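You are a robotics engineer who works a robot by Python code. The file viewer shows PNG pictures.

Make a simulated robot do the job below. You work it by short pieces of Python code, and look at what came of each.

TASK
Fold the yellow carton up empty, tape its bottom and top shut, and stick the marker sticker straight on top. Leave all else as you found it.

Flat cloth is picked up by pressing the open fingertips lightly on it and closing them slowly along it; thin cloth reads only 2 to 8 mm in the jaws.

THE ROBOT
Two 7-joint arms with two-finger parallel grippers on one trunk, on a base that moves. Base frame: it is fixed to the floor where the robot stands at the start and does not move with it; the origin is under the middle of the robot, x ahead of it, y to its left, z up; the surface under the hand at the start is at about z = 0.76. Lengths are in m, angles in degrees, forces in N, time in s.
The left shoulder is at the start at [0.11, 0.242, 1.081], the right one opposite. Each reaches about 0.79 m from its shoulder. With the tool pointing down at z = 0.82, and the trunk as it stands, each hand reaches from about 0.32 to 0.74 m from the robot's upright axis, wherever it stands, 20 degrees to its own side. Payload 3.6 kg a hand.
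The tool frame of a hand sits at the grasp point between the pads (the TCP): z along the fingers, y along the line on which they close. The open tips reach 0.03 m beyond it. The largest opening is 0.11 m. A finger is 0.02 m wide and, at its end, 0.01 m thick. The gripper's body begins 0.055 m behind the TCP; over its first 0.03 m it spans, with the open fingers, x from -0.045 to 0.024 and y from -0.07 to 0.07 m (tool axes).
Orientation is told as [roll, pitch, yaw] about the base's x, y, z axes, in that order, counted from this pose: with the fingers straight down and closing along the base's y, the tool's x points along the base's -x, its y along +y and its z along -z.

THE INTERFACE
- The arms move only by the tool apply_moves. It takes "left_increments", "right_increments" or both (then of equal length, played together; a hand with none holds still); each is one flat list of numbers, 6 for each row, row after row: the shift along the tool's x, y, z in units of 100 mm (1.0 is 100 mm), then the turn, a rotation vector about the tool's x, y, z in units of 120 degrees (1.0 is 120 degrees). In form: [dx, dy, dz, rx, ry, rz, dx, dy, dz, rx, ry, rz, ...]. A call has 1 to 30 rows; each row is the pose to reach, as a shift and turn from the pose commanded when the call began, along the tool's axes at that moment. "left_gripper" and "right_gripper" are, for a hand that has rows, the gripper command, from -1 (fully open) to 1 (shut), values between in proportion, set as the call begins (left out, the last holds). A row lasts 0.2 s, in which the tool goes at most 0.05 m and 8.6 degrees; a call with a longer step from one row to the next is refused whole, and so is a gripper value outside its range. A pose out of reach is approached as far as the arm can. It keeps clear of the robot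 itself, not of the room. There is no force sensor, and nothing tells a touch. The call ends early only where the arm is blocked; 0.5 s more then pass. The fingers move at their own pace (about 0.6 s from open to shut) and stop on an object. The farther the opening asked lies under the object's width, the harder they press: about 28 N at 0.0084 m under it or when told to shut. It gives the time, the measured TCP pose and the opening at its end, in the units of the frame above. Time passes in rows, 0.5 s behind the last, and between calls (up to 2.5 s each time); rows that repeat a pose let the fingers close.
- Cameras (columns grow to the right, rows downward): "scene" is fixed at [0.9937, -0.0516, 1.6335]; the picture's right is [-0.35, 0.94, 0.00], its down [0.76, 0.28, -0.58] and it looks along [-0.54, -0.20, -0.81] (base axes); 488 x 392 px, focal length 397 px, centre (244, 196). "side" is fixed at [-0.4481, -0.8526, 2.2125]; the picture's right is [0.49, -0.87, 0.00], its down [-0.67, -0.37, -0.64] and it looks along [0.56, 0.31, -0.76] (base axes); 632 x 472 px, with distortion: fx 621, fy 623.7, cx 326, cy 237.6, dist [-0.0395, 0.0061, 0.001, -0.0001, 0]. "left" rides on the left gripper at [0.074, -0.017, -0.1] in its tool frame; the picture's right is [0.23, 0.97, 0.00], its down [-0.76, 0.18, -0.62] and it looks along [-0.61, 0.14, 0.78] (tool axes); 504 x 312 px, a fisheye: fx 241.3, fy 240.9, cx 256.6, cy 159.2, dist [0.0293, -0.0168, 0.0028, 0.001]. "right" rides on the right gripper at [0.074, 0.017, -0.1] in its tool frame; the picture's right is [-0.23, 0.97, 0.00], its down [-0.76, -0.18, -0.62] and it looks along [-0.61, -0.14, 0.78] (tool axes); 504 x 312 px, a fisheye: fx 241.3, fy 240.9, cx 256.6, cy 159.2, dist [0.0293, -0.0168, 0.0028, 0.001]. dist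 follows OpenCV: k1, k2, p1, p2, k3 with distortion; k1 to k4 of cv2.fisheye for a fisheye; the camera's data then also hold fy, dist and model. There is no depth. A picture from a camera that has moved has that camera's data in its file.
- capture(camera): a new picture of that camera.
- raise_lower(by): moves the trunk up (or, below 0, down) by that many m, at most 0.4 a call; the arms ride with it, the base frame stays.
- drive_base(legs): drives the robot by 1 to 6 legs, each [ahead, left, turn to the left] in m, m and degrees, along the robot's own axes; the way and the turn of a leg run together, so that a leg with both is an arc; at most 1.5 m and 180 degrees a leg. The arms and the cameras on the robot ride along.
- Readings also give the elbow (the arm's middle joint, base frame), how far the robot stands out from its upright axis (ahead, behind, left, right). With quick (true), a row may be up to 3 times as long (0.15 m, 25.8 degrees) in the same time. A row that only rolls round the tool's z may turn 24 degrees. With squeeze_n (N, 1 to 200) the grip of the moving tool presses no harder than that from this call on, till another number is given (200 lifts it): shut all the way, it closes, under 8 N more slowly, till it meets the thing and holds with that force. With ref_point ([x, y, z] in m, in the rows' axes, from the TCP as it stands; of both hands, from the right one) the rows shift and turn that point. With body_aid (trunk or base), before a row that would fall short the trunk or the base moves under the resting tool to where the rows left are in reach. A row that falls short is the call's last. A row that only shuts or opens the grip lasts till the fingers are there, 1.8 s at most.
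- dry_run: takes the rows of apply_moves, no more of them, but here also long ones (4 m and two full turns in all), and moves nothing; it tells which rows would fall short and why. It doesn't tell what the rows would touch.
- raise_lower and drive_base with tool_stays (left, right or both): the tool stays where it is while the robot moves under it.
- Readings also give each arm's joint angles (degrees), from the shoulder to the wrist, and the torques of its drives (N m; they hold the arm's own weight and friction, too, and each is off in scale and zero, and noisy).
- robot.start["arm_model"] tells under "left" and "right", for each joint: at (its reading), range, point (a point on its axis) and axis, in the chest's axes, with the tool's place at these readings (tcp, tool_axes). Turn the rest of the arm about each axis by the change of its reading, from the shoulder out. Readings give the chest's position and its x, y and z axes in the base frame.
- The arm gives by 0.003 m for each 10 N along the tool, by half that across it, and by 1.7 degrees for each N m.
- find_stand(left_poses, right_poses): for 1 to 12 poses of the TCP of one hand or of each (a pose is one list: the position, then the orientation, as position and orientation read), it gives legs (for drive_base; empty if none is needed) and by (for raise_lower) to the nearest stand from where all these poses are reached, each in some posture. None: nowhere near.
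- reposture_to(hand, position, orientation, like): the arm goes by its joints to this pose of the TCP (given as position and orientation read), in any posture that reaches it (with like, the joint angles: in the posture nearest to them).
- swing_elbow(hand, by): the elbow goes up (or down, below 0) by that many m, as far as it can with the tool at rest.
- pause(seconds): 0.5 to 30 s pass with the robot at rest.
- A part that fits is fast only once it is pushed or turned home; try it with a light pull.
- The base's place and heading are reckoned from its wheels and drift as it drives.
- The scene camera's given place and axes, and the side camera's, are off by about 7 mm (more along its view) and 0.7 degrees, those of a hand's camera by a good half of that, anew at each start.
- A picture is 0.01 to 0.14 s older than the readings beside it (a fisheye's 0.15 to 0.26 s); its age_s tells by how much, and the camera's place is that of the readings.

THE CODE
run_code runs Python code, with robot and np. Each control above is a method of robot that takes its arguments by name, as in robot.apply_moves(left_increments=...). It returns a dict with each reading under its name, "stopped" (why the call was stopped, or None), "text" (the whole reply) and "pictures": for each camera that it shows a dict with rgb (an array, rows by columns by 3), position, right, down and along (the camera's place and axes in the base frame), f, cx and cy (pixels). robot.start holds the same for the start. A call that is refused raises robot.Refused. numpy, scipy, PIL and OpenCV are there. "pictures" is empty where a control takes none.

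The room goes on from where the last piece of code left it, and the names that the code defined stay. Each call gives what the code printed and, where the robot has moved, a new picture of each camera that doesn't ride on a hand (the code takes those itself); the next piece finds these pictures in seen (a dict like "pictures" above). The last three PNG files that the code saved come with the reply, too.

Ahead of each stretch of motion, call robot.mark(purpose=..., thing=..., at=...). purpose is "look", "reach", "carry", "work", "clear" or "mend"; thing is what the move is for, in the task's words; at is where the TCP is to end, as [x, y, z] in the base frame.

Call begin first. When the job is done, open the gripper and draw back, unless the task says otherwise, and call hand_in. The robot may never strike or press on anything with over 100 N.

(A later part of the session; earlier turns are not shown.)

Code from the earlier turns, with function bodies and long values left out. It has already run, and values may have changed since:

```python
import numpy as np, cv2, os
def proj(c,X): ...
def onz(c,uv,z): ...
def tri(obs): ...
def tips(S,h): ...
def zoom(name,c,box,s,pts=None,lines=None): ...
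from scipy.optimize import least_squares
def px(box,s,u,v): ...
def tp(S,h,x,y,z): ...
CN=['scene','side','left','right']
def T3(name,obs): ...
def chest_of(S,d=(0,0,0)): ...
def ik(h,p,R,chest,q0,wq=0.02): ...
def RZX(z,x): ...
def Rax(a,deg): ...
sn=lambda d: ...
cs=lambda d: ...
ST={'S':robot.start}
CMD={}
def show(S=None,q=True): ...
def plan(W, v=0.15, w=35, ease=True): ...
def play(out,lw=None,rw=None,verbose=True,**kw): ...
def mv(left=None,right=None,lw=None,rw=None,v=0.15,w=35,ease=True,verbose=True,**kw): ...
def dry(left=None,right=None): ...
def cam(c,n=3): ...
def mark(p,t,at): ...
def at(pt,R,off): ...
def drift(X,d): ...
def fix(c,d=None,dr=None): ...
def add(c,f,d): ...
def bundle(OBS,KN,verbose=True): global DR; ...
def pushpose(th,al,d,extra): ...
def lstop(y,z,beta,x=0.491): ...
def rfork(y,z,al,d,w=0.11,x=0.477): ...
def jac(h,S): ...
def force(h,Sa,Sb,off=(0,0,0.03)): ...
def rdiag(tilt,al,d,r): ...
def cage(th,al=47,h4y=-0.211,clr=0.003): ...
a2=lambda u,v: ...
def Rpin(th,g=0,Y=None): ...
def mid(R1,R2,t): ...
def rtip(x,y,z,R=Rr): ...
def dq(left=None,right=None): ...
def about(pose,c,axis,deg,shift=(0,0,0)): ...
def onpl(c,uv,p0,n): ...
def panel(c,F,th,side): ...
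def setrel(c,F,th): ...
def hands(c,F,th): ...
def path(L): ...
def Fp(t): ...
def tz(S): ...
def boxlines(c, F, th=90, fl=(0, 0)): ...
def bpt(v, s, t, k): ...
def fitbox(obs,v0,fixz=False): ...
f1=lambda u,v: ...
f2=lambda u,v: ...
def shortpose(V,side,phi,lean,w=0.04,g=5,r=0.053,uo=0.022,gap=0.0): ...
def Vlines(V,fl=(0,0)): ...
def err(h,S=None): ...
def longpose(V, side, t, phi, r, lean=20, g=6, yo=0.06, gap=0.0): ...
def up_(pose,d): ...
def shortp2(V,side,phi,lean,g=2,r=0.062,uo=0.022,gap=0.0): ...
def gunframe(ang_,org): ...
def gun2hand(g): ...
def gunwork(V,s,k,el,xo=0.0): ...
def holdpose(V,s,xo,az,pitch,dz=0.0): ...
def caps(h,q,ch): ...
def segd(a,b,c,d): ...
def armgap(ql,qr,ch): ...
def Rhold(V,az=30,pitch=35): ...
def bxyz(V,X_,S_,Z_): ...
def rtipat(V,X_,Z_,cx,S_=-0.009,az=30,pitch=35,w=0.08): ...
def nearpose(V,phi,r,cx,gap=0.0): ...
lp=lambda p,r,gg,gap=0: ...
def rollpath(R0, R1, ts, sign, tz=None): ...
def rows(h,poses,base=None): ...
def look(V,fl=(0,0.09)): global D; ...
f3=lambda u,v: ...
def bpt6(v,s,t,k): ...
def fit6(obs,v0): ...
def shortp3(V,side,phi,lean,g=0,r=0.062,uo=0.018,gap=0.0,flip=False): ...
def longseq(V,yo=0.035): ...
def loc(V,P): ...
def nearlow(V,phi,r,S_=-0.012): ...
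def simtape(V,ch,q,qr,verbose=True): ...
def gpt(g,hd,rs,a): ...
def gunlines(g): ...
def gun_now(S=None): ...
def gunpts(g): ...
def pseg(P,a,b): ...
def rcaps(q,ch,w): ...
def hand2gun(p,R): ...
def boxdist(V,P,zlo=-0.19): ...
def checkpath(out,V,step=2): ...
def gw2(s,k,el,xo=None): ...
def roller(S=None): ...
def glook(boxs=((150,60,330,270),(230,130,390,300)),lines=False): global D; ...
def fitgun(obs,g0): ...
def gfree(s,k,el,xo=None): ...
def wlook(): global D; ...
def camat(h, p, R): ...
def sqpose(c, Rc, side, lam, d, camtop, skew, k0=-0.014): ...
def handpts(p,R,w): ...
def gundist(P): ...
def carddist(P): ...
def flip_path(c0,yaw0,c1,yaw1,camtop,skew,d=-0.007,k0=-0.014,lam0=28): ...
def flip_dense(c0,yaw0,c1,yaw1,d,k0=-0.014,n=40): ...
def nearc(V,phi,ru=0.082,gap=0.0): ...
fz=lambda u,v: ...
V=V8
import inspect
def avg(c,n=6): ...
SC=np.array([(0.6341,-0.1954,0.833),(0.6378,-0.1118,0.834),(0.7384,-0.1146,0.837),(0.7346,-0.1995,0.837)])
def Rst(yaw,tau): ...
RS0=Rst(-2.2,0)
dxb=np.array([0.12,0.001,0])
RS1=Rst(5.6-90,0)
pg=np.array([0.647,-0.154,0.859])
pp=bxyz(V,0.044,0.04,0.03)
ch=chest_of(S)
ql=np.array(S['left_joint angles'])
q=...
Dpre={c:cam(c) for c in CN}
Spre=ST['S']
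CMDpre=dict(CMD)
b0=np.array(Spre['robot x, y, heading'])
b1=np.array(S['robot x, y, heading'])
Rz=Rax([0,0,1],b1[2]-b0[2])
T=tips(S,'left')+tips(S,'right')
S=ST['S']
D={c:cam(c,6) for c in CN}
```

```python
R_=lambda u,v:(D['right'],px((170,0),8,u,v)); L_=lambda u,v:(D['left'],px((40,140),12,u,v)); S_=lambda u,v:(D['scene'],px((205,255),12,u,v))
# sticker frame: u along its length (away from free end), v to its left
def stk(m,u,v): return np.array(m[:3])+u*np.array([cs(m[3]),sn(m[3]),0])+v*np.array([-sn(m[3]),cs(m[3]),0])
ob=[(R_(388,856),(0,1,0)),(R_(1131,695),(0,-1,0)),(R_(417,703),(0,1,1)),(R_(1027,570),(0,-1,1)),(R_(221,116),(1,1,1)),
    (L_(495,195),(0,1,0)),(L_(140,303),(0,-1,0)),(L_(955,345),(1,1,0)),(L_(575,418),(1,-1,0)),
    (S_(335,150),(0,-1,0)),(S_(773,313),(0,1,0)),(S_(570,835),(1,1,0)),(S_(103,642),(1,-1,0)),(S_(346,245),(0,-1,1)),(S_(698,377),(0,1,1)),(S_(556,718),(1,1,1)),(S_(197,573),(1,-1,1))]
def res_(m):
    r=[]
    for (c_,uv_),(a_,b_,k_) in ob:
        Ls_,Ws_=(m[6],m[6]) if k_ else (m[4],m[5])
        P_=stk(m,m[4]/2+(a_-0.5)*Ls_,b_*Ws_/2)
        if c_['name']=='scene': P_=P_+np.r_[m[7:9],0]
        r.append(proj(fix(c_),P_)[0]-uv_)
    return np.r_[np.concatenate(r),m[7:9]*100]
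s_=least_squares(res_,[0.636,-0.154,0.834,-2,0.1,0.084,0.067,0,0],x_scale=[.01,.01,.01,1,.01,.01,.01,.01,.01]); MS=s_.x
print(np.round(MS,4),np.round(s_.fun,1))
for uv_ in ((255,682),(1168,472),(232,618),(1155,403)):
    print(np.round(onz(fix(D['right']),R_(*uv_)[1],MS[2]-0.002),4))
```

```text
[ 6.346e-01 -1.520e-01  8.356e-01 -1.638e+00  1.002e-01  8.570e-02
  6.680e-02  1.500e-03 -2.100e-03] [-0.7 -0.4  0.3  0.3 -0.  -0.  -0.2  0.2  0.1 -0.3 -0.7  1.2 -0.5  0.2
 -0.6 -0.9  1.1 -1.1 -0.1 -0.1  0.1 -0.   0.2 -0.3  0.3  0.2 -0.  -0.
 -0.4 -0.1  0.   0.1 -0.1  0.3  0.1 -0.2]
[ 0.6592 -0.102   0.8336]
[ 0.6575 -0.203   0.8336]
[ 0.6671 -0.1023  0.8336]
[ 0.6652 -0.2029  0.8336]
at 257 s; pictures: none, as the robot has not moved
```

```python
ER=np.array([0.1,0.4,-2.4])*1e-3
RS0=Rst(MS[3],0); RS0c=Rax([1,0,0],-0.25)@RS0
pg=stk(MS,0.010,0)+[0,0,0.024]
print(dq(None,[(pg-ER,RS0c)]))
mark('reach','marker sticker',pg)
mv(None,[(pg-ER+[0,0,0.025],RS0c),(pg-ER,RS0c)],v=[0.1,0.05])
D={c:cam(c,4) for c in CN}; S=ST['S']
def stklines(m):
    C_=[stk(m,0,-0.0425),stk(m,0,0.0425),stk(m,0.1,0.0425),stk(m,0.1,-0.0425)]
    return [(C_[i],C_[(i+1)%4]) for i in range(4)]
def fingl(S,h):
    w_=S[h+'_width']; o_=[]
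    for s_ in (-1,1):
        C_=[tp(S,h,-0.01,s_*w_/2,0),tp(S,h,-0.01,s_*w_/2,0.03),tp(S,h,0.01,s_*w_/2,0.03),tp(S,h,0.01,s_*w_/2,0)]
        o_+=list(zip(C_,C_[1:]))
    return o_
zoom('z1.png',fix(D['right']),(100,0,420,200),4,None,stklines(MS)+fingl(S,'right'))
zoom('z2.png',fix(D['left']),(30,130,150,200),10,None,fingl(S,'right'))
zoom('z3.png',fix(D['scene']),(195,235,295,335),9)
```

```text
every row is in reach
t 259.2 stopped: None
  left [0.4986 0.1832 0.9173] [19.8, -35.7, -31.6] w 0.0601 err mm [-1.5  0.5 -3.5] deg [0.  0.3 0.1]
     q [54.0, 69.9, -44.8, 130.7, 70.9, -88.4, 55.9] tau [8.08, 6.82, 6.48, 1.62, -0.46, 0.11, 0.07] elbow [0.1821, 0.3931, 1.0287]
  right [ 0.6426 -0.1527  0.8592] [-0.1, -0.4, 178.4] w 0.1058 err mm [-1.9  0.  -2.8] deg [0.4 0.4 0. ]
     q [91.6, -12.9, -60.6, 20.4, 92.3, -110.1, -111.9] tau [19.08, -1.55, 2.19, 3.11, 0.03, -0.05, 0.06] elbow [0.3823, -0.282, 1.0646]
at 259 s; pictures: scene, side, z1.png, z2.png, z3.png
```

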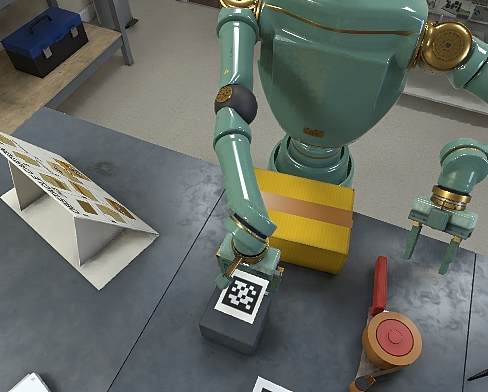

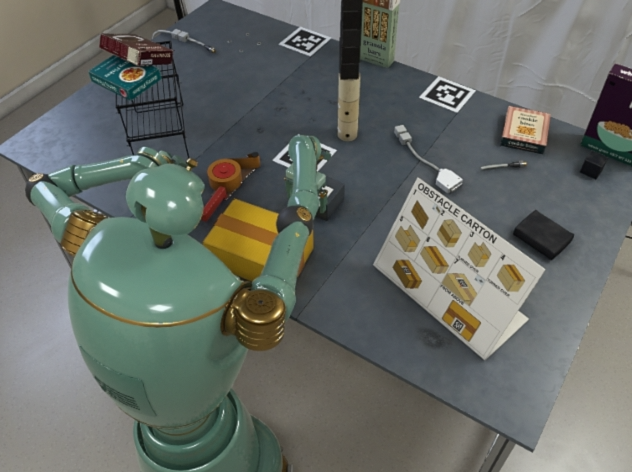

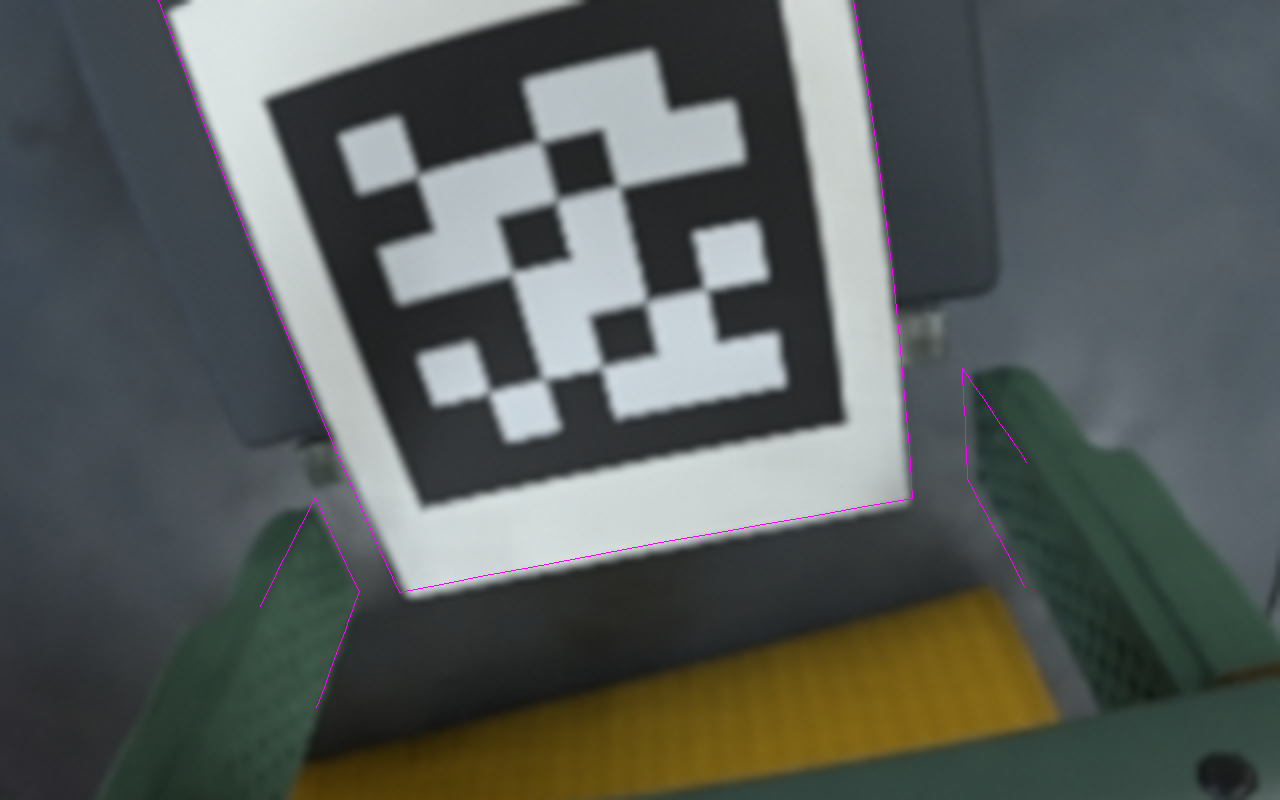

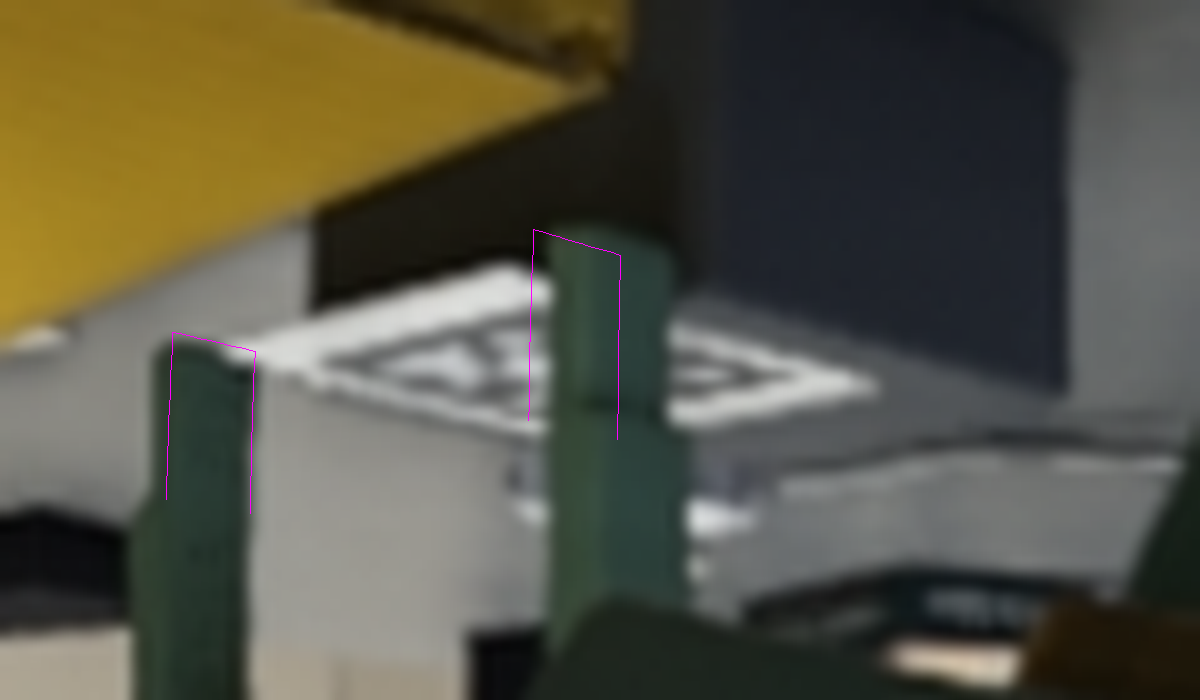

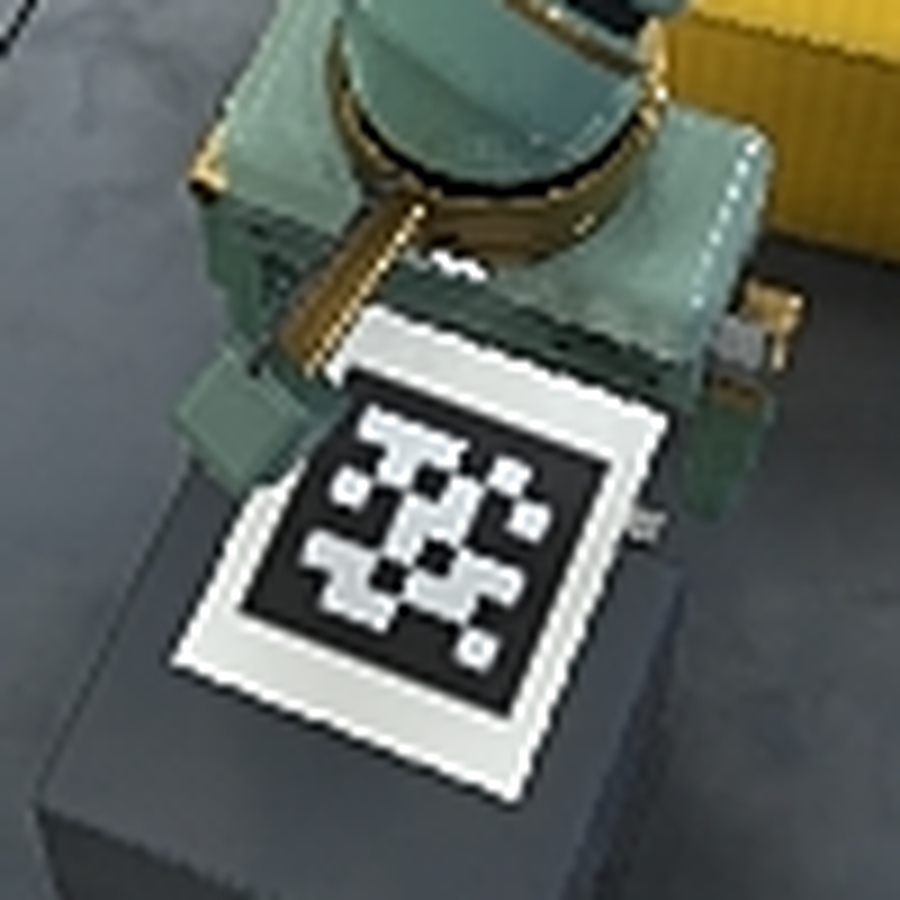

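```python
Sa=ST['S']; r0=CMD['right']
r1=(r0[0]+[0.0015,0.0003,0],r0[1])
play({'right':[r1]*5},rw=0.0815,squeeze_n=8)
D={c:cam(c,4) for c in CN}; S=ST['S']
zoom('z1.png',fix(D['right']),(100,0,420,200),4,None,stklines(MS)+fingl(S,'right'))
zoom('z2.png',fix(D['left']),(30,130,150,200),10)
```

```text
t 261.0 stopped: None
  left [0.4989 0.1829 0.9176] [19.9, -35.7, -31.6] w 0.0601 err mm [-1.2  0.2 -3.2] deg [0.1 0.3 0.1]
     q [54.2, 70.0, -44.7, 130.8, 71.1, -88.5, 56.0] tau [7.72, 6.57, 6.18, 1.48, -0.5, 0.13, 0.0] elbow [0.1821, 0.3931, 1.0287]
  right [ 0.6446 -0.1522  0.8614] [0.2, -0.3, 178.2] w 0.0839 err mm [-1.4  0.2 -0.6] deg [ 0.1  0.3 -0.2]
     q [92.5, -13.8, -61.5, 18.3, 92.8, -109.5, -112.8] tau [18.43, -1.46, 2.1, 2.51, -0.12, -0.02, 0.0] elbow [0.3828, -0.2757, 1.0687]
at 261 s; pictures: scene, side, z1.png, z2.png
```

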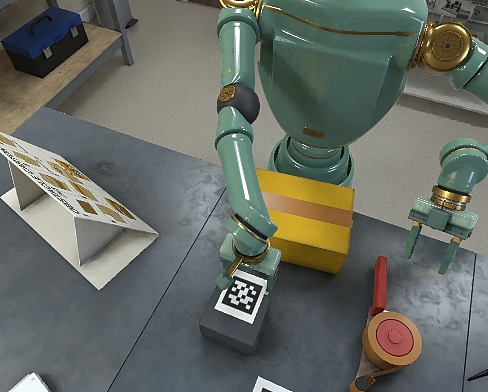

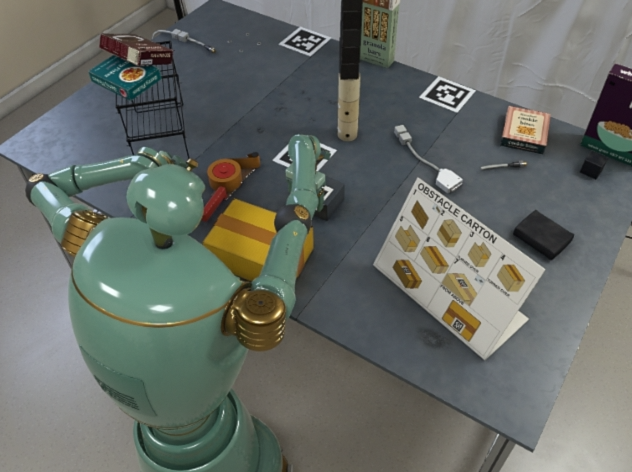

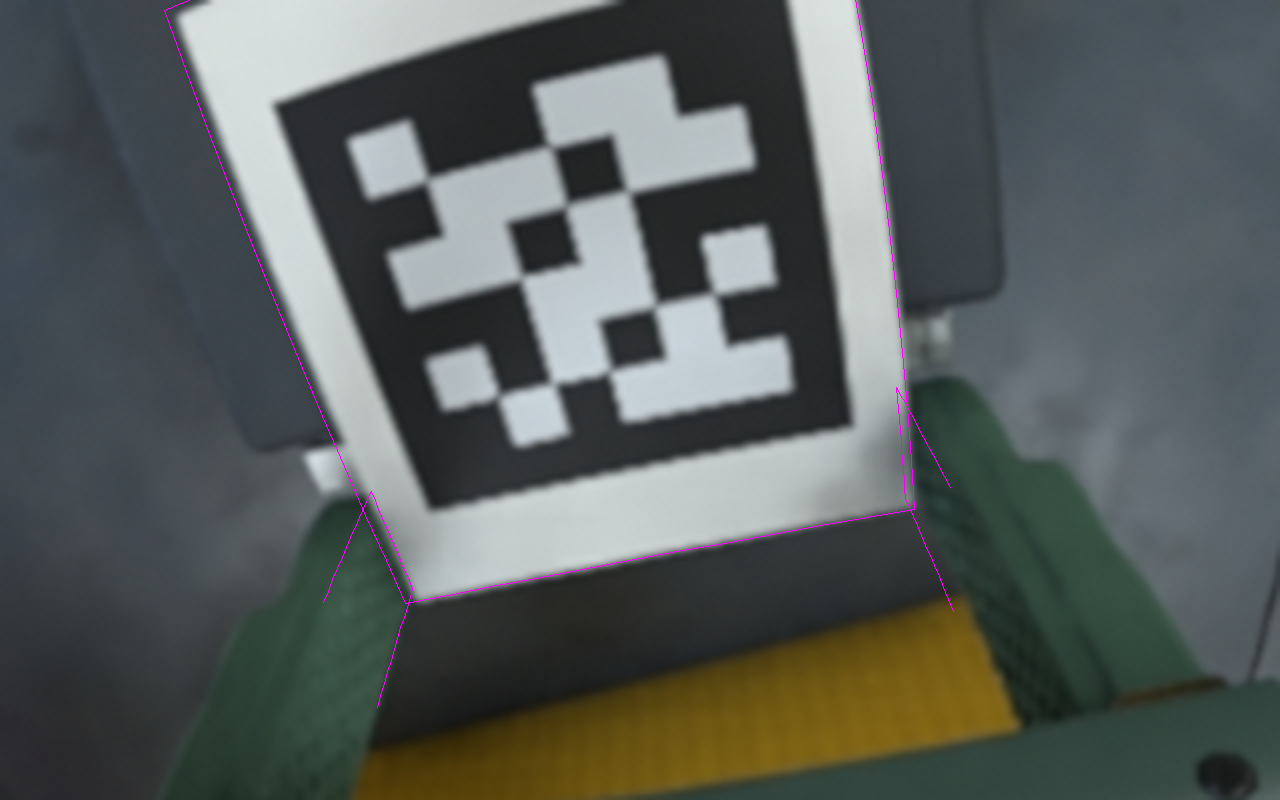

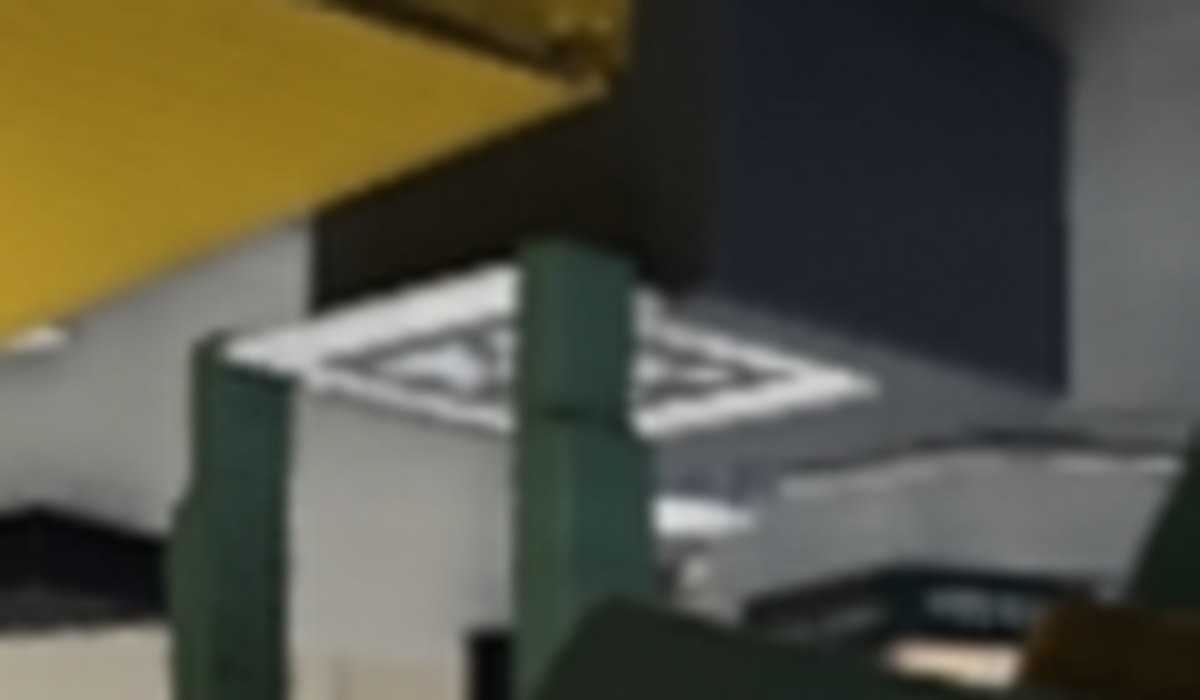

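```python
Sa=ST['S']; r0=CMD['right']
mark('work','marker sticker',r0[0]+[-0.001,0,0.009])
play({'right':[r0,r0]+[(r0[0]+np.array([-0.001,0,0.009])*f_,r0[1]) for f_ in (0.2,0.5,0.8,1)]},rw=0.076,squeeze_n=15)
D={c:cam(c,4) for c in CN}; S=ST['S']
print(force('right',Sa,S,[0,0,0.027]))
zoom('z1.png',fix(D['right']),(100,0,420,200),4,None,stklines(MS)+fingl(S,'right'))
zoom('z2.png',fix(D['left']),(30,130,150,200),10,None,stklines(MS))
```

```text
t 262.8 stopped: None
  left [0.4984 0.1834 0.9173] [19.8, -35.7, -31.6] w 0.0601 err mm [-1.7  0.7 -3.5] deg [0.  0.3 0.1]
     q [54.2, 70.0, -44.8, 130.8, 71.1, -88.5, 56.0] tau [8.65, 7.47, 6.59, 1.44, -0.44, 0.05, 0.05] elbow [0.1784, 0.3925, 1.0274]
  right [ 0.6449 -0.1498  0.8697] [-0.2, -0.2, 178.4] w 0.0767 err mm [-0.1  2.6 -1.3] deg [0.5 0.2 0. ]
     q [92.7, -13.0, -60.7, 20.4, 93.4, -111.1, -111.2] tau [18.02, 1.09, 1.26, 2.31, -0.66, -0.43, 0.02] elbow [0.3865, -0.2805, 1.0706]
[ 0.7 -2.6 -0.4]
at 263 s; pictures: scene, side, z1.png, z2.png
```

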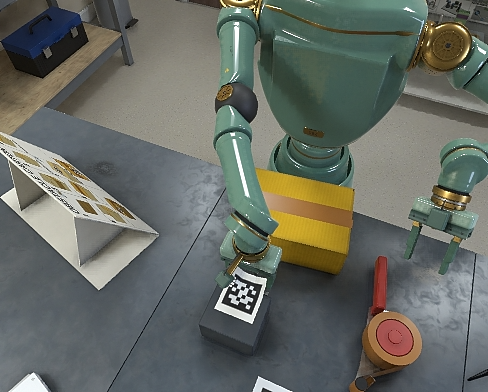

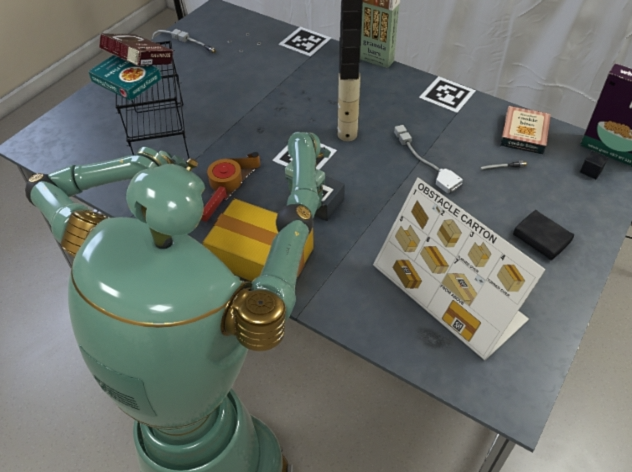

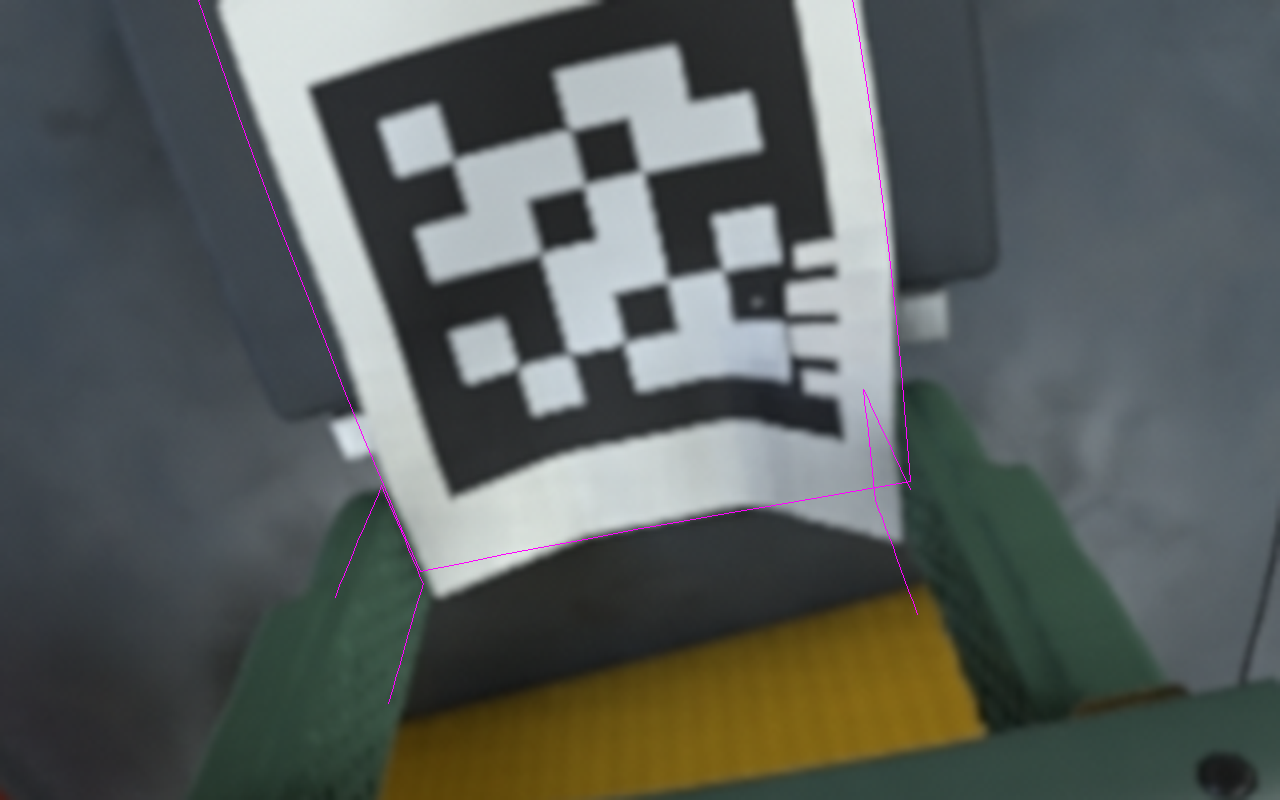

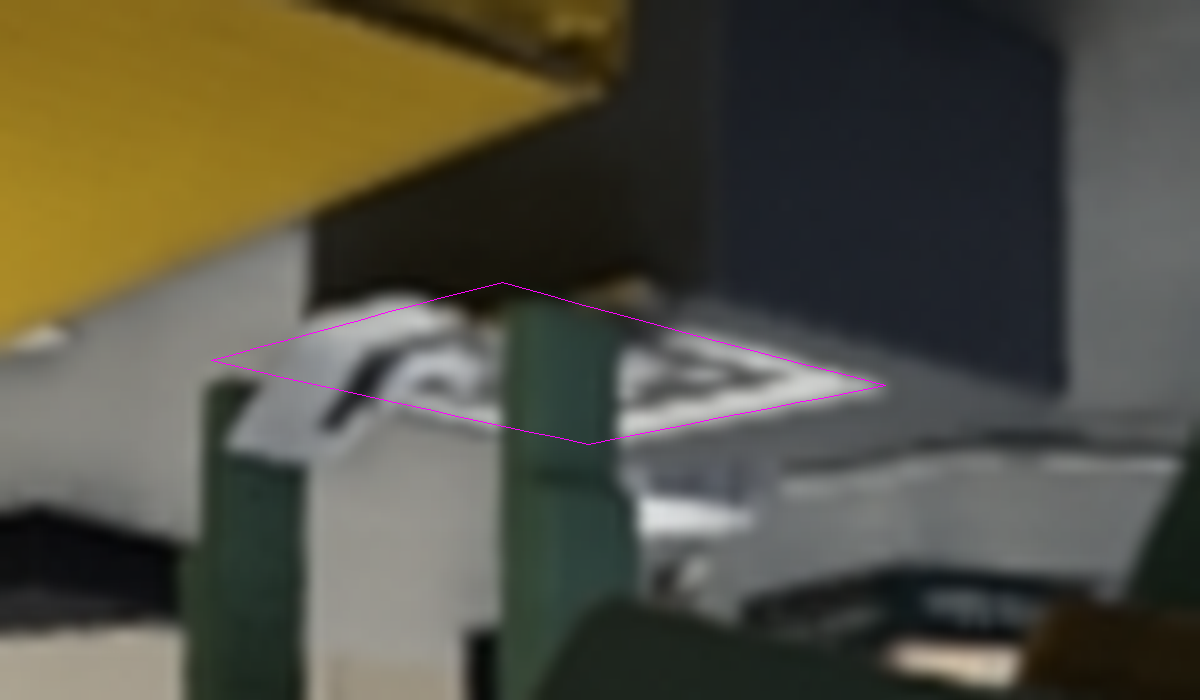

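```python
r0=CMD['right']
mark('mend','marker sticker',r0[0])
play({'right':[r0]},rw=0.1,squeeze_n=200)
D={c:cam(c,4) for c in CN}; S=ST['S']
zoom('z1.png',fix(D['right']),(100,0,420,200),4,None,stklines(MS)+fingl(S,'right'))
zoom('z2.png',fix(D['left']),(30,130,150,200),10,None,stklines(MS))
```

```text
t 263.5 stopped: None
  left [0.4987 0.183  0.9174] [19.8, -35.7, -31.6] w 0.0601 err mm [-1.4  0.3 -3.4] deg [0.  0.3 0.1]
     q [54.2, 70.0, -44.8, 130.8, 71.1, -88.5, 56.0] tau [8.25, 7.19, 6.42, 1.64, -0.49, 0.1, 0.05] elbow [0.1784, 0.3925, 1.0274]
  right [ 0.6447 -0.152   0.8695] [0.3, 0.0, 178.4] w 0.0995 err mm [-0.3  0.4 -1.5] deg [-0.  0.  0.]
     q [92.4, -12.6, -60.9, 21.7, 93.3, -111.8, -110.2] tau [18.41, -0.85, 2.36, 2.88, 0.03, -0.07, 0.05] elbow [0.3887, -0.2831, 1.0659]
at 264 s; pictures: scene, side, z1.png, z2.png
```

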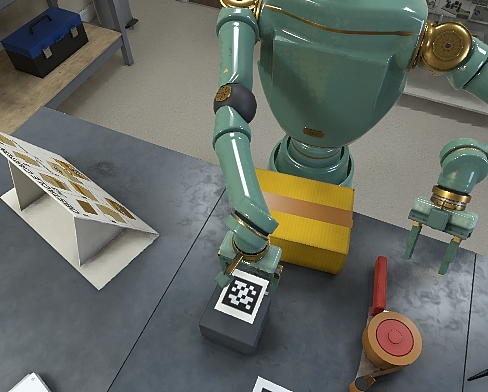

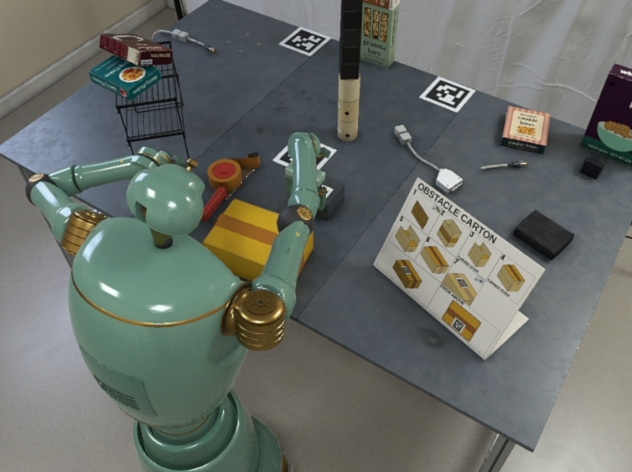

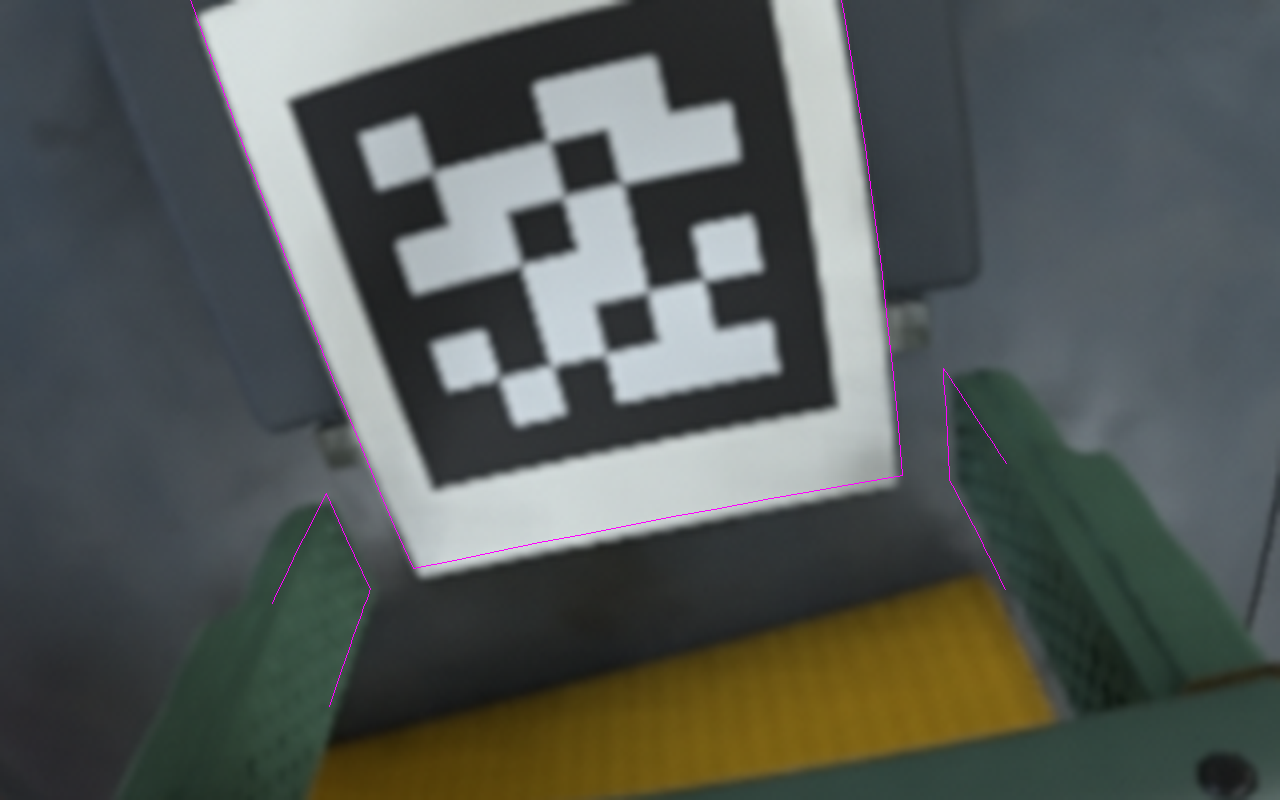

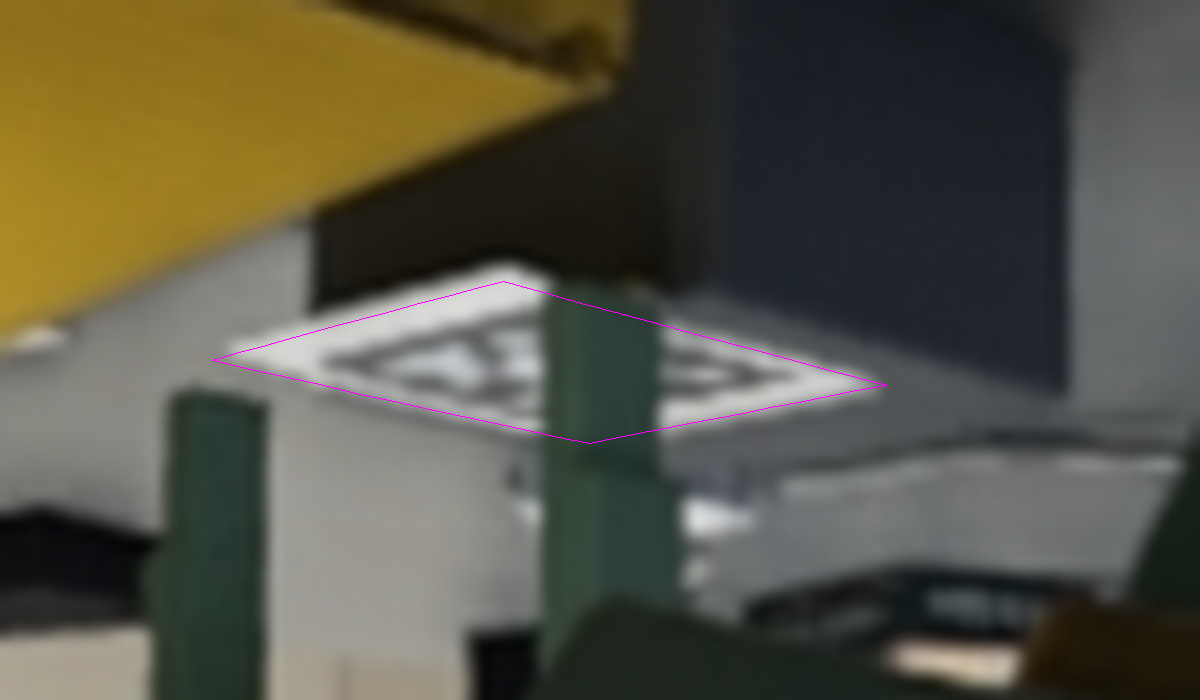

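```python
D={c:cam(c,5) for c in CN}
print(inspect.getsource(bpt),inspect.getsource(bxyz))
zoom('z1.png',fix(D['scene']),(220,155,370,285),8,None,Vlines(V,(0,0)))
zoom('z2.png',fix(Dpre['side']),(190,190,330,305),9,None,Vlines(V,(0,0)))
zoom('z3.png',fix(Dpre['right']),(60,10,400,230),4,None,Vlines(V,(0,0)))
```

```text
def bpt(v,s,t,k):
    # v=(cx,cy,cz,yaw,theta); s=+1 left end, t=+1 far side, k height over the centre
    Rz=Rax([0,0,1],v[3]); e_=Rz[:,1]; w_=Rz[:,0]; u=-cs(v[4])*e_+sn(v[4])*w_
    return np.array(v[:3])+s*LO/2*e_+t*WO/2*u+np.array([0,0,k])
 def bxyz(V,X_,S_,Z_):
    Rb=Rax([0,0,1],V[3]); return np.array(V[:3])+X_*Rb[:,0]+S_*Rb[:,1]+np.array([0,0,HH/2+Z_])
at 264 s; pictures: z1.png, z2.png, z3.png
```

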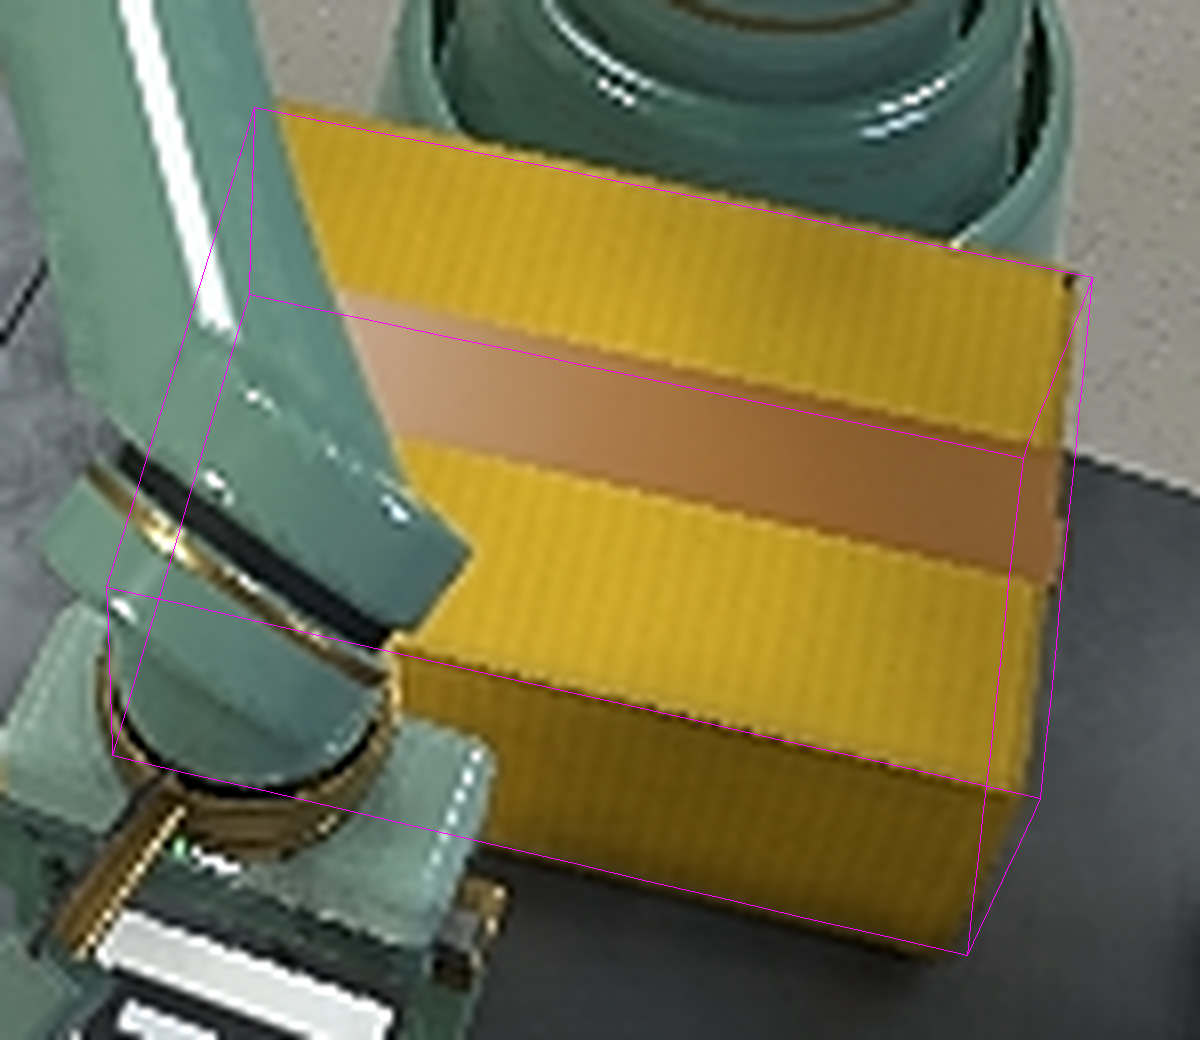

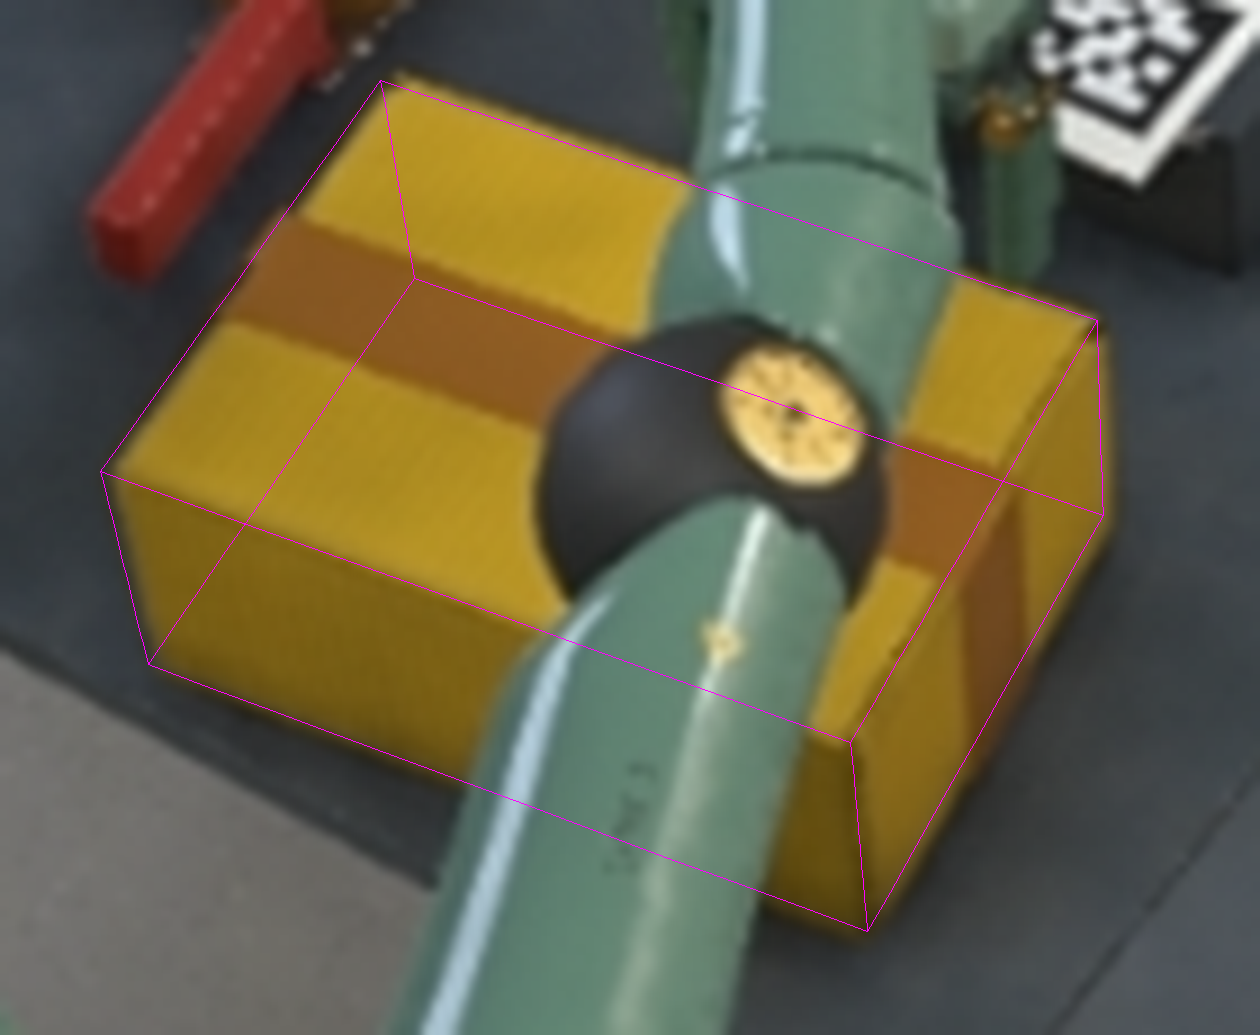

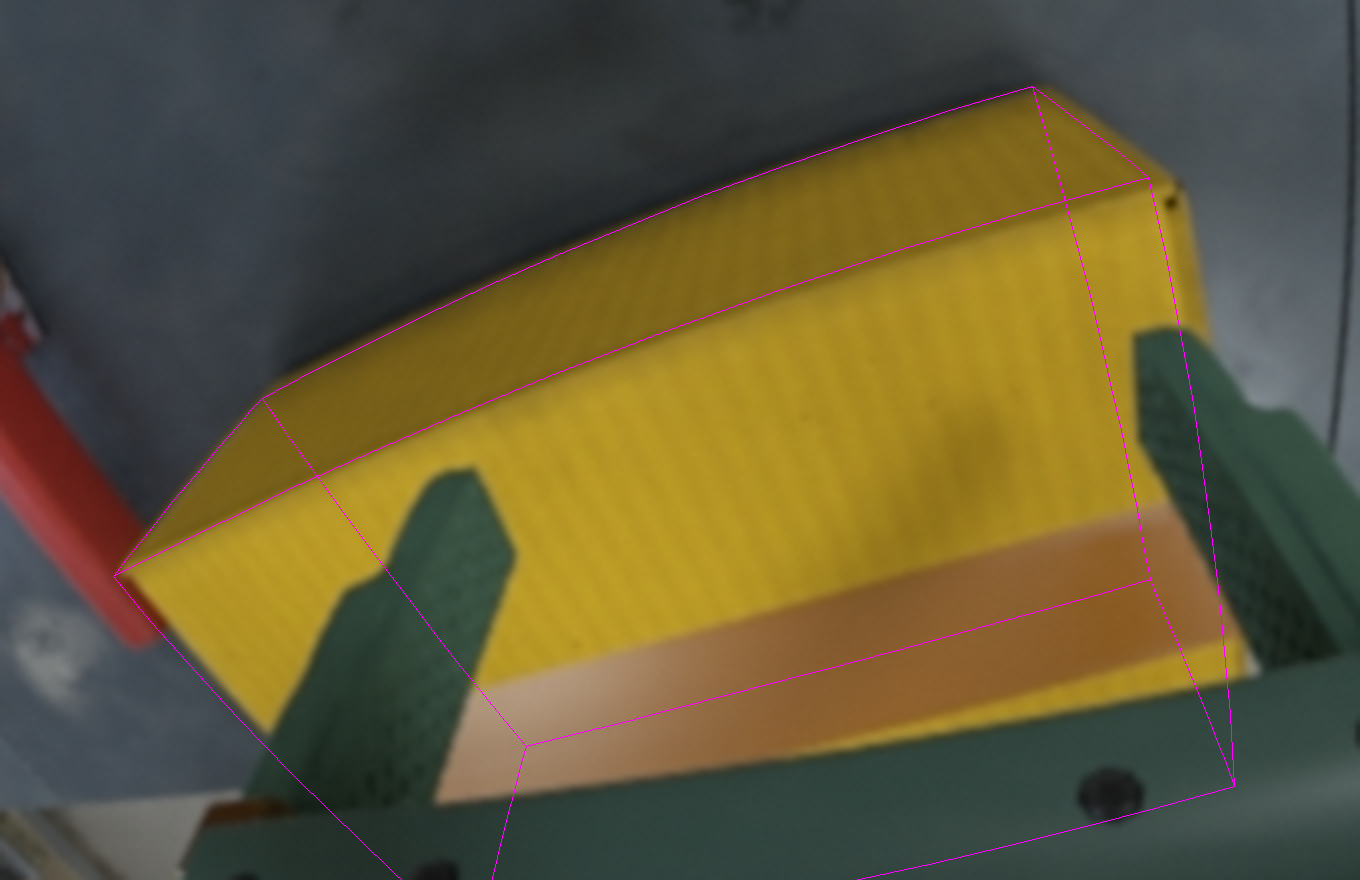

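```python
V=np.array([0.4521,-0.1096,0.8115,5.6,90.7])
def Rpn(psi,th): return RZX(np.array([cs(th)*cs(psi),cs(th)*sn(psi),-sn(th)]),np.array([sn(psi),-cs(psi),0]))
def tpose(P,R): return (np.array(P)-0.03*R[:,2],R)
ZS=0.8348; PS=MS[3]; TH=55
Rp=Rpn(PS,TH); dd=Rp[:,2]; nn=-Rp[:,1]
def sp(u,z): P=stk(MS,u,0); P[2]=ZS+z; return P
Pf=sp(0.0215,0.009); Pi=Pf-[0,0,0.011]-0.003*nn
ER=np.array([-0.5,0.3,-1.5])*1e-3
r0=CMD['right']
WR=[tpose(sp(0.004,0.036),mid(r0[1],Rp,0.35)),tpose(Pi-0.04*dd-ER,Rp),tpose(Pi-ER,Rp)]
print(dq(None,WR))
outP=plan({'right':WR},[0.08,0.1,0.05],38)
def bodyedges(p,R,w):
    P=[(x,y,z) for x in (-0.024,0,0.024) for y in (-0.058,0.058) for z in np.linspace(-0.055,-0.095,9)]
    return np.r_[handpts(p,R,w),np.array(p)+np.array(P)@R.T]
for p,R in outP['right']:
    H_=bodyedges(p,R,0.032); print(np.round(p,3),round(boxdist(V,H_),3),round(H_[:,2].min(),3),end=' | ')
S=ST['S']; ch=chest_of(S); q=np.array(S['right_joint angles']); ql=np.array(S['left_joint angles'])
Rl_=Rpn(95.6,35)
seq_=[WR[0],WR[1],WR[2],tpose(sp(0.05,0.08),Rpn(PS,40)),tpose([0.56,-0.17,0.97],Rpn(45,35)),tpose(bxyz(V,0.044,-0.035,0.06),Rl_),tpose(bxyz(V,0.044,-0.035,0.012),Rl_),tpose(bxyz(V,0.044,-0.08,0.04),Rl_)]
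print(); print(dq(None,seq_))
for P_,R_ in seq_:
    q,e,ea=ik('right',P_,R_,ch,q); print('   ',np.round(P_,3),np.round(q).astype(int),round(e,1),armgap(ql,q,ch)[0][0],round(carddist(handpts(P_,R_,0.02)),3),round(boxdist(V,bodyedges(P_,R_,0.0)),3))
```

```text
every row is in reach
[ 0.644 -0.153  0.876] 0.08 0.845 | [ 0.641 -0.154  0.885] 0.076 0.853 | [ 0.638 -0.155  0.892] 0.073 0.859 | [ 0.635 -0.155  0.898] 0.069 0.864 | [ 0.633 -0.155  0.9  ] 0.065 0.864 | [ 0.63  -0.155  0.9  ] 0.06 0.863 | [ 0.627 -0.155  0.899] 0.055 0.862 | [ 0.624 -0.154  0.899] 0.051 0.86 | [ 0.621 -0.154  0.898] 0.047 0.859 | [ 0.619 -0.153  0.896] 0.044 0.857 | [ 0.616 -0.152  0.895] 0.041 0.855 | [ 0.615 -0.152  0.893] 0.04 0.853 | [ 0.614 -0.152  0.891] 0.038 0.851 | [ 0.615 -0.152  0.888] 0.036 0.848 | [ 0.619 -0.152  0.881] 0.029 0.842 | [ 0.625 -0.152  0.872] 0.02 0.833 | [ 0.633 -0.152  0.862] 0.01 0.823 | [ 0.637 -0.152  0.857] 0.008 0.818 | 
every row is in reach
Traceback (most recent call last):
  File "code151", line 23, in <module>
    q,e,ea=ik('right',P_,R_,ch,q); print('   ',np.round(P_,3),np.round(q).astype(int),round(e,1),armgap(ql,q,ch)[0][0],round(carddist(handpts(P_,R_,0.02)),3),round(boxdist(V,bodyedges(P_,R_,0.0)),3))
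                                                                                                                             ~~~~~~~~^^^^^^^^^^^^^^^^^^^^^
  File "code107", line 5, in carddist
    u=C-B; u[2]=0; v=A-B; M=np.stack([u,v],1); ab=np.clip(np.linalg.lstsq(M,(P-B).T,rcond=None)[0],0,1)
                            ~~~~~~~~^^^^^^^^^
ValueError: all input arrays must have the same shape
at 264 s; pictures: scene, side
```

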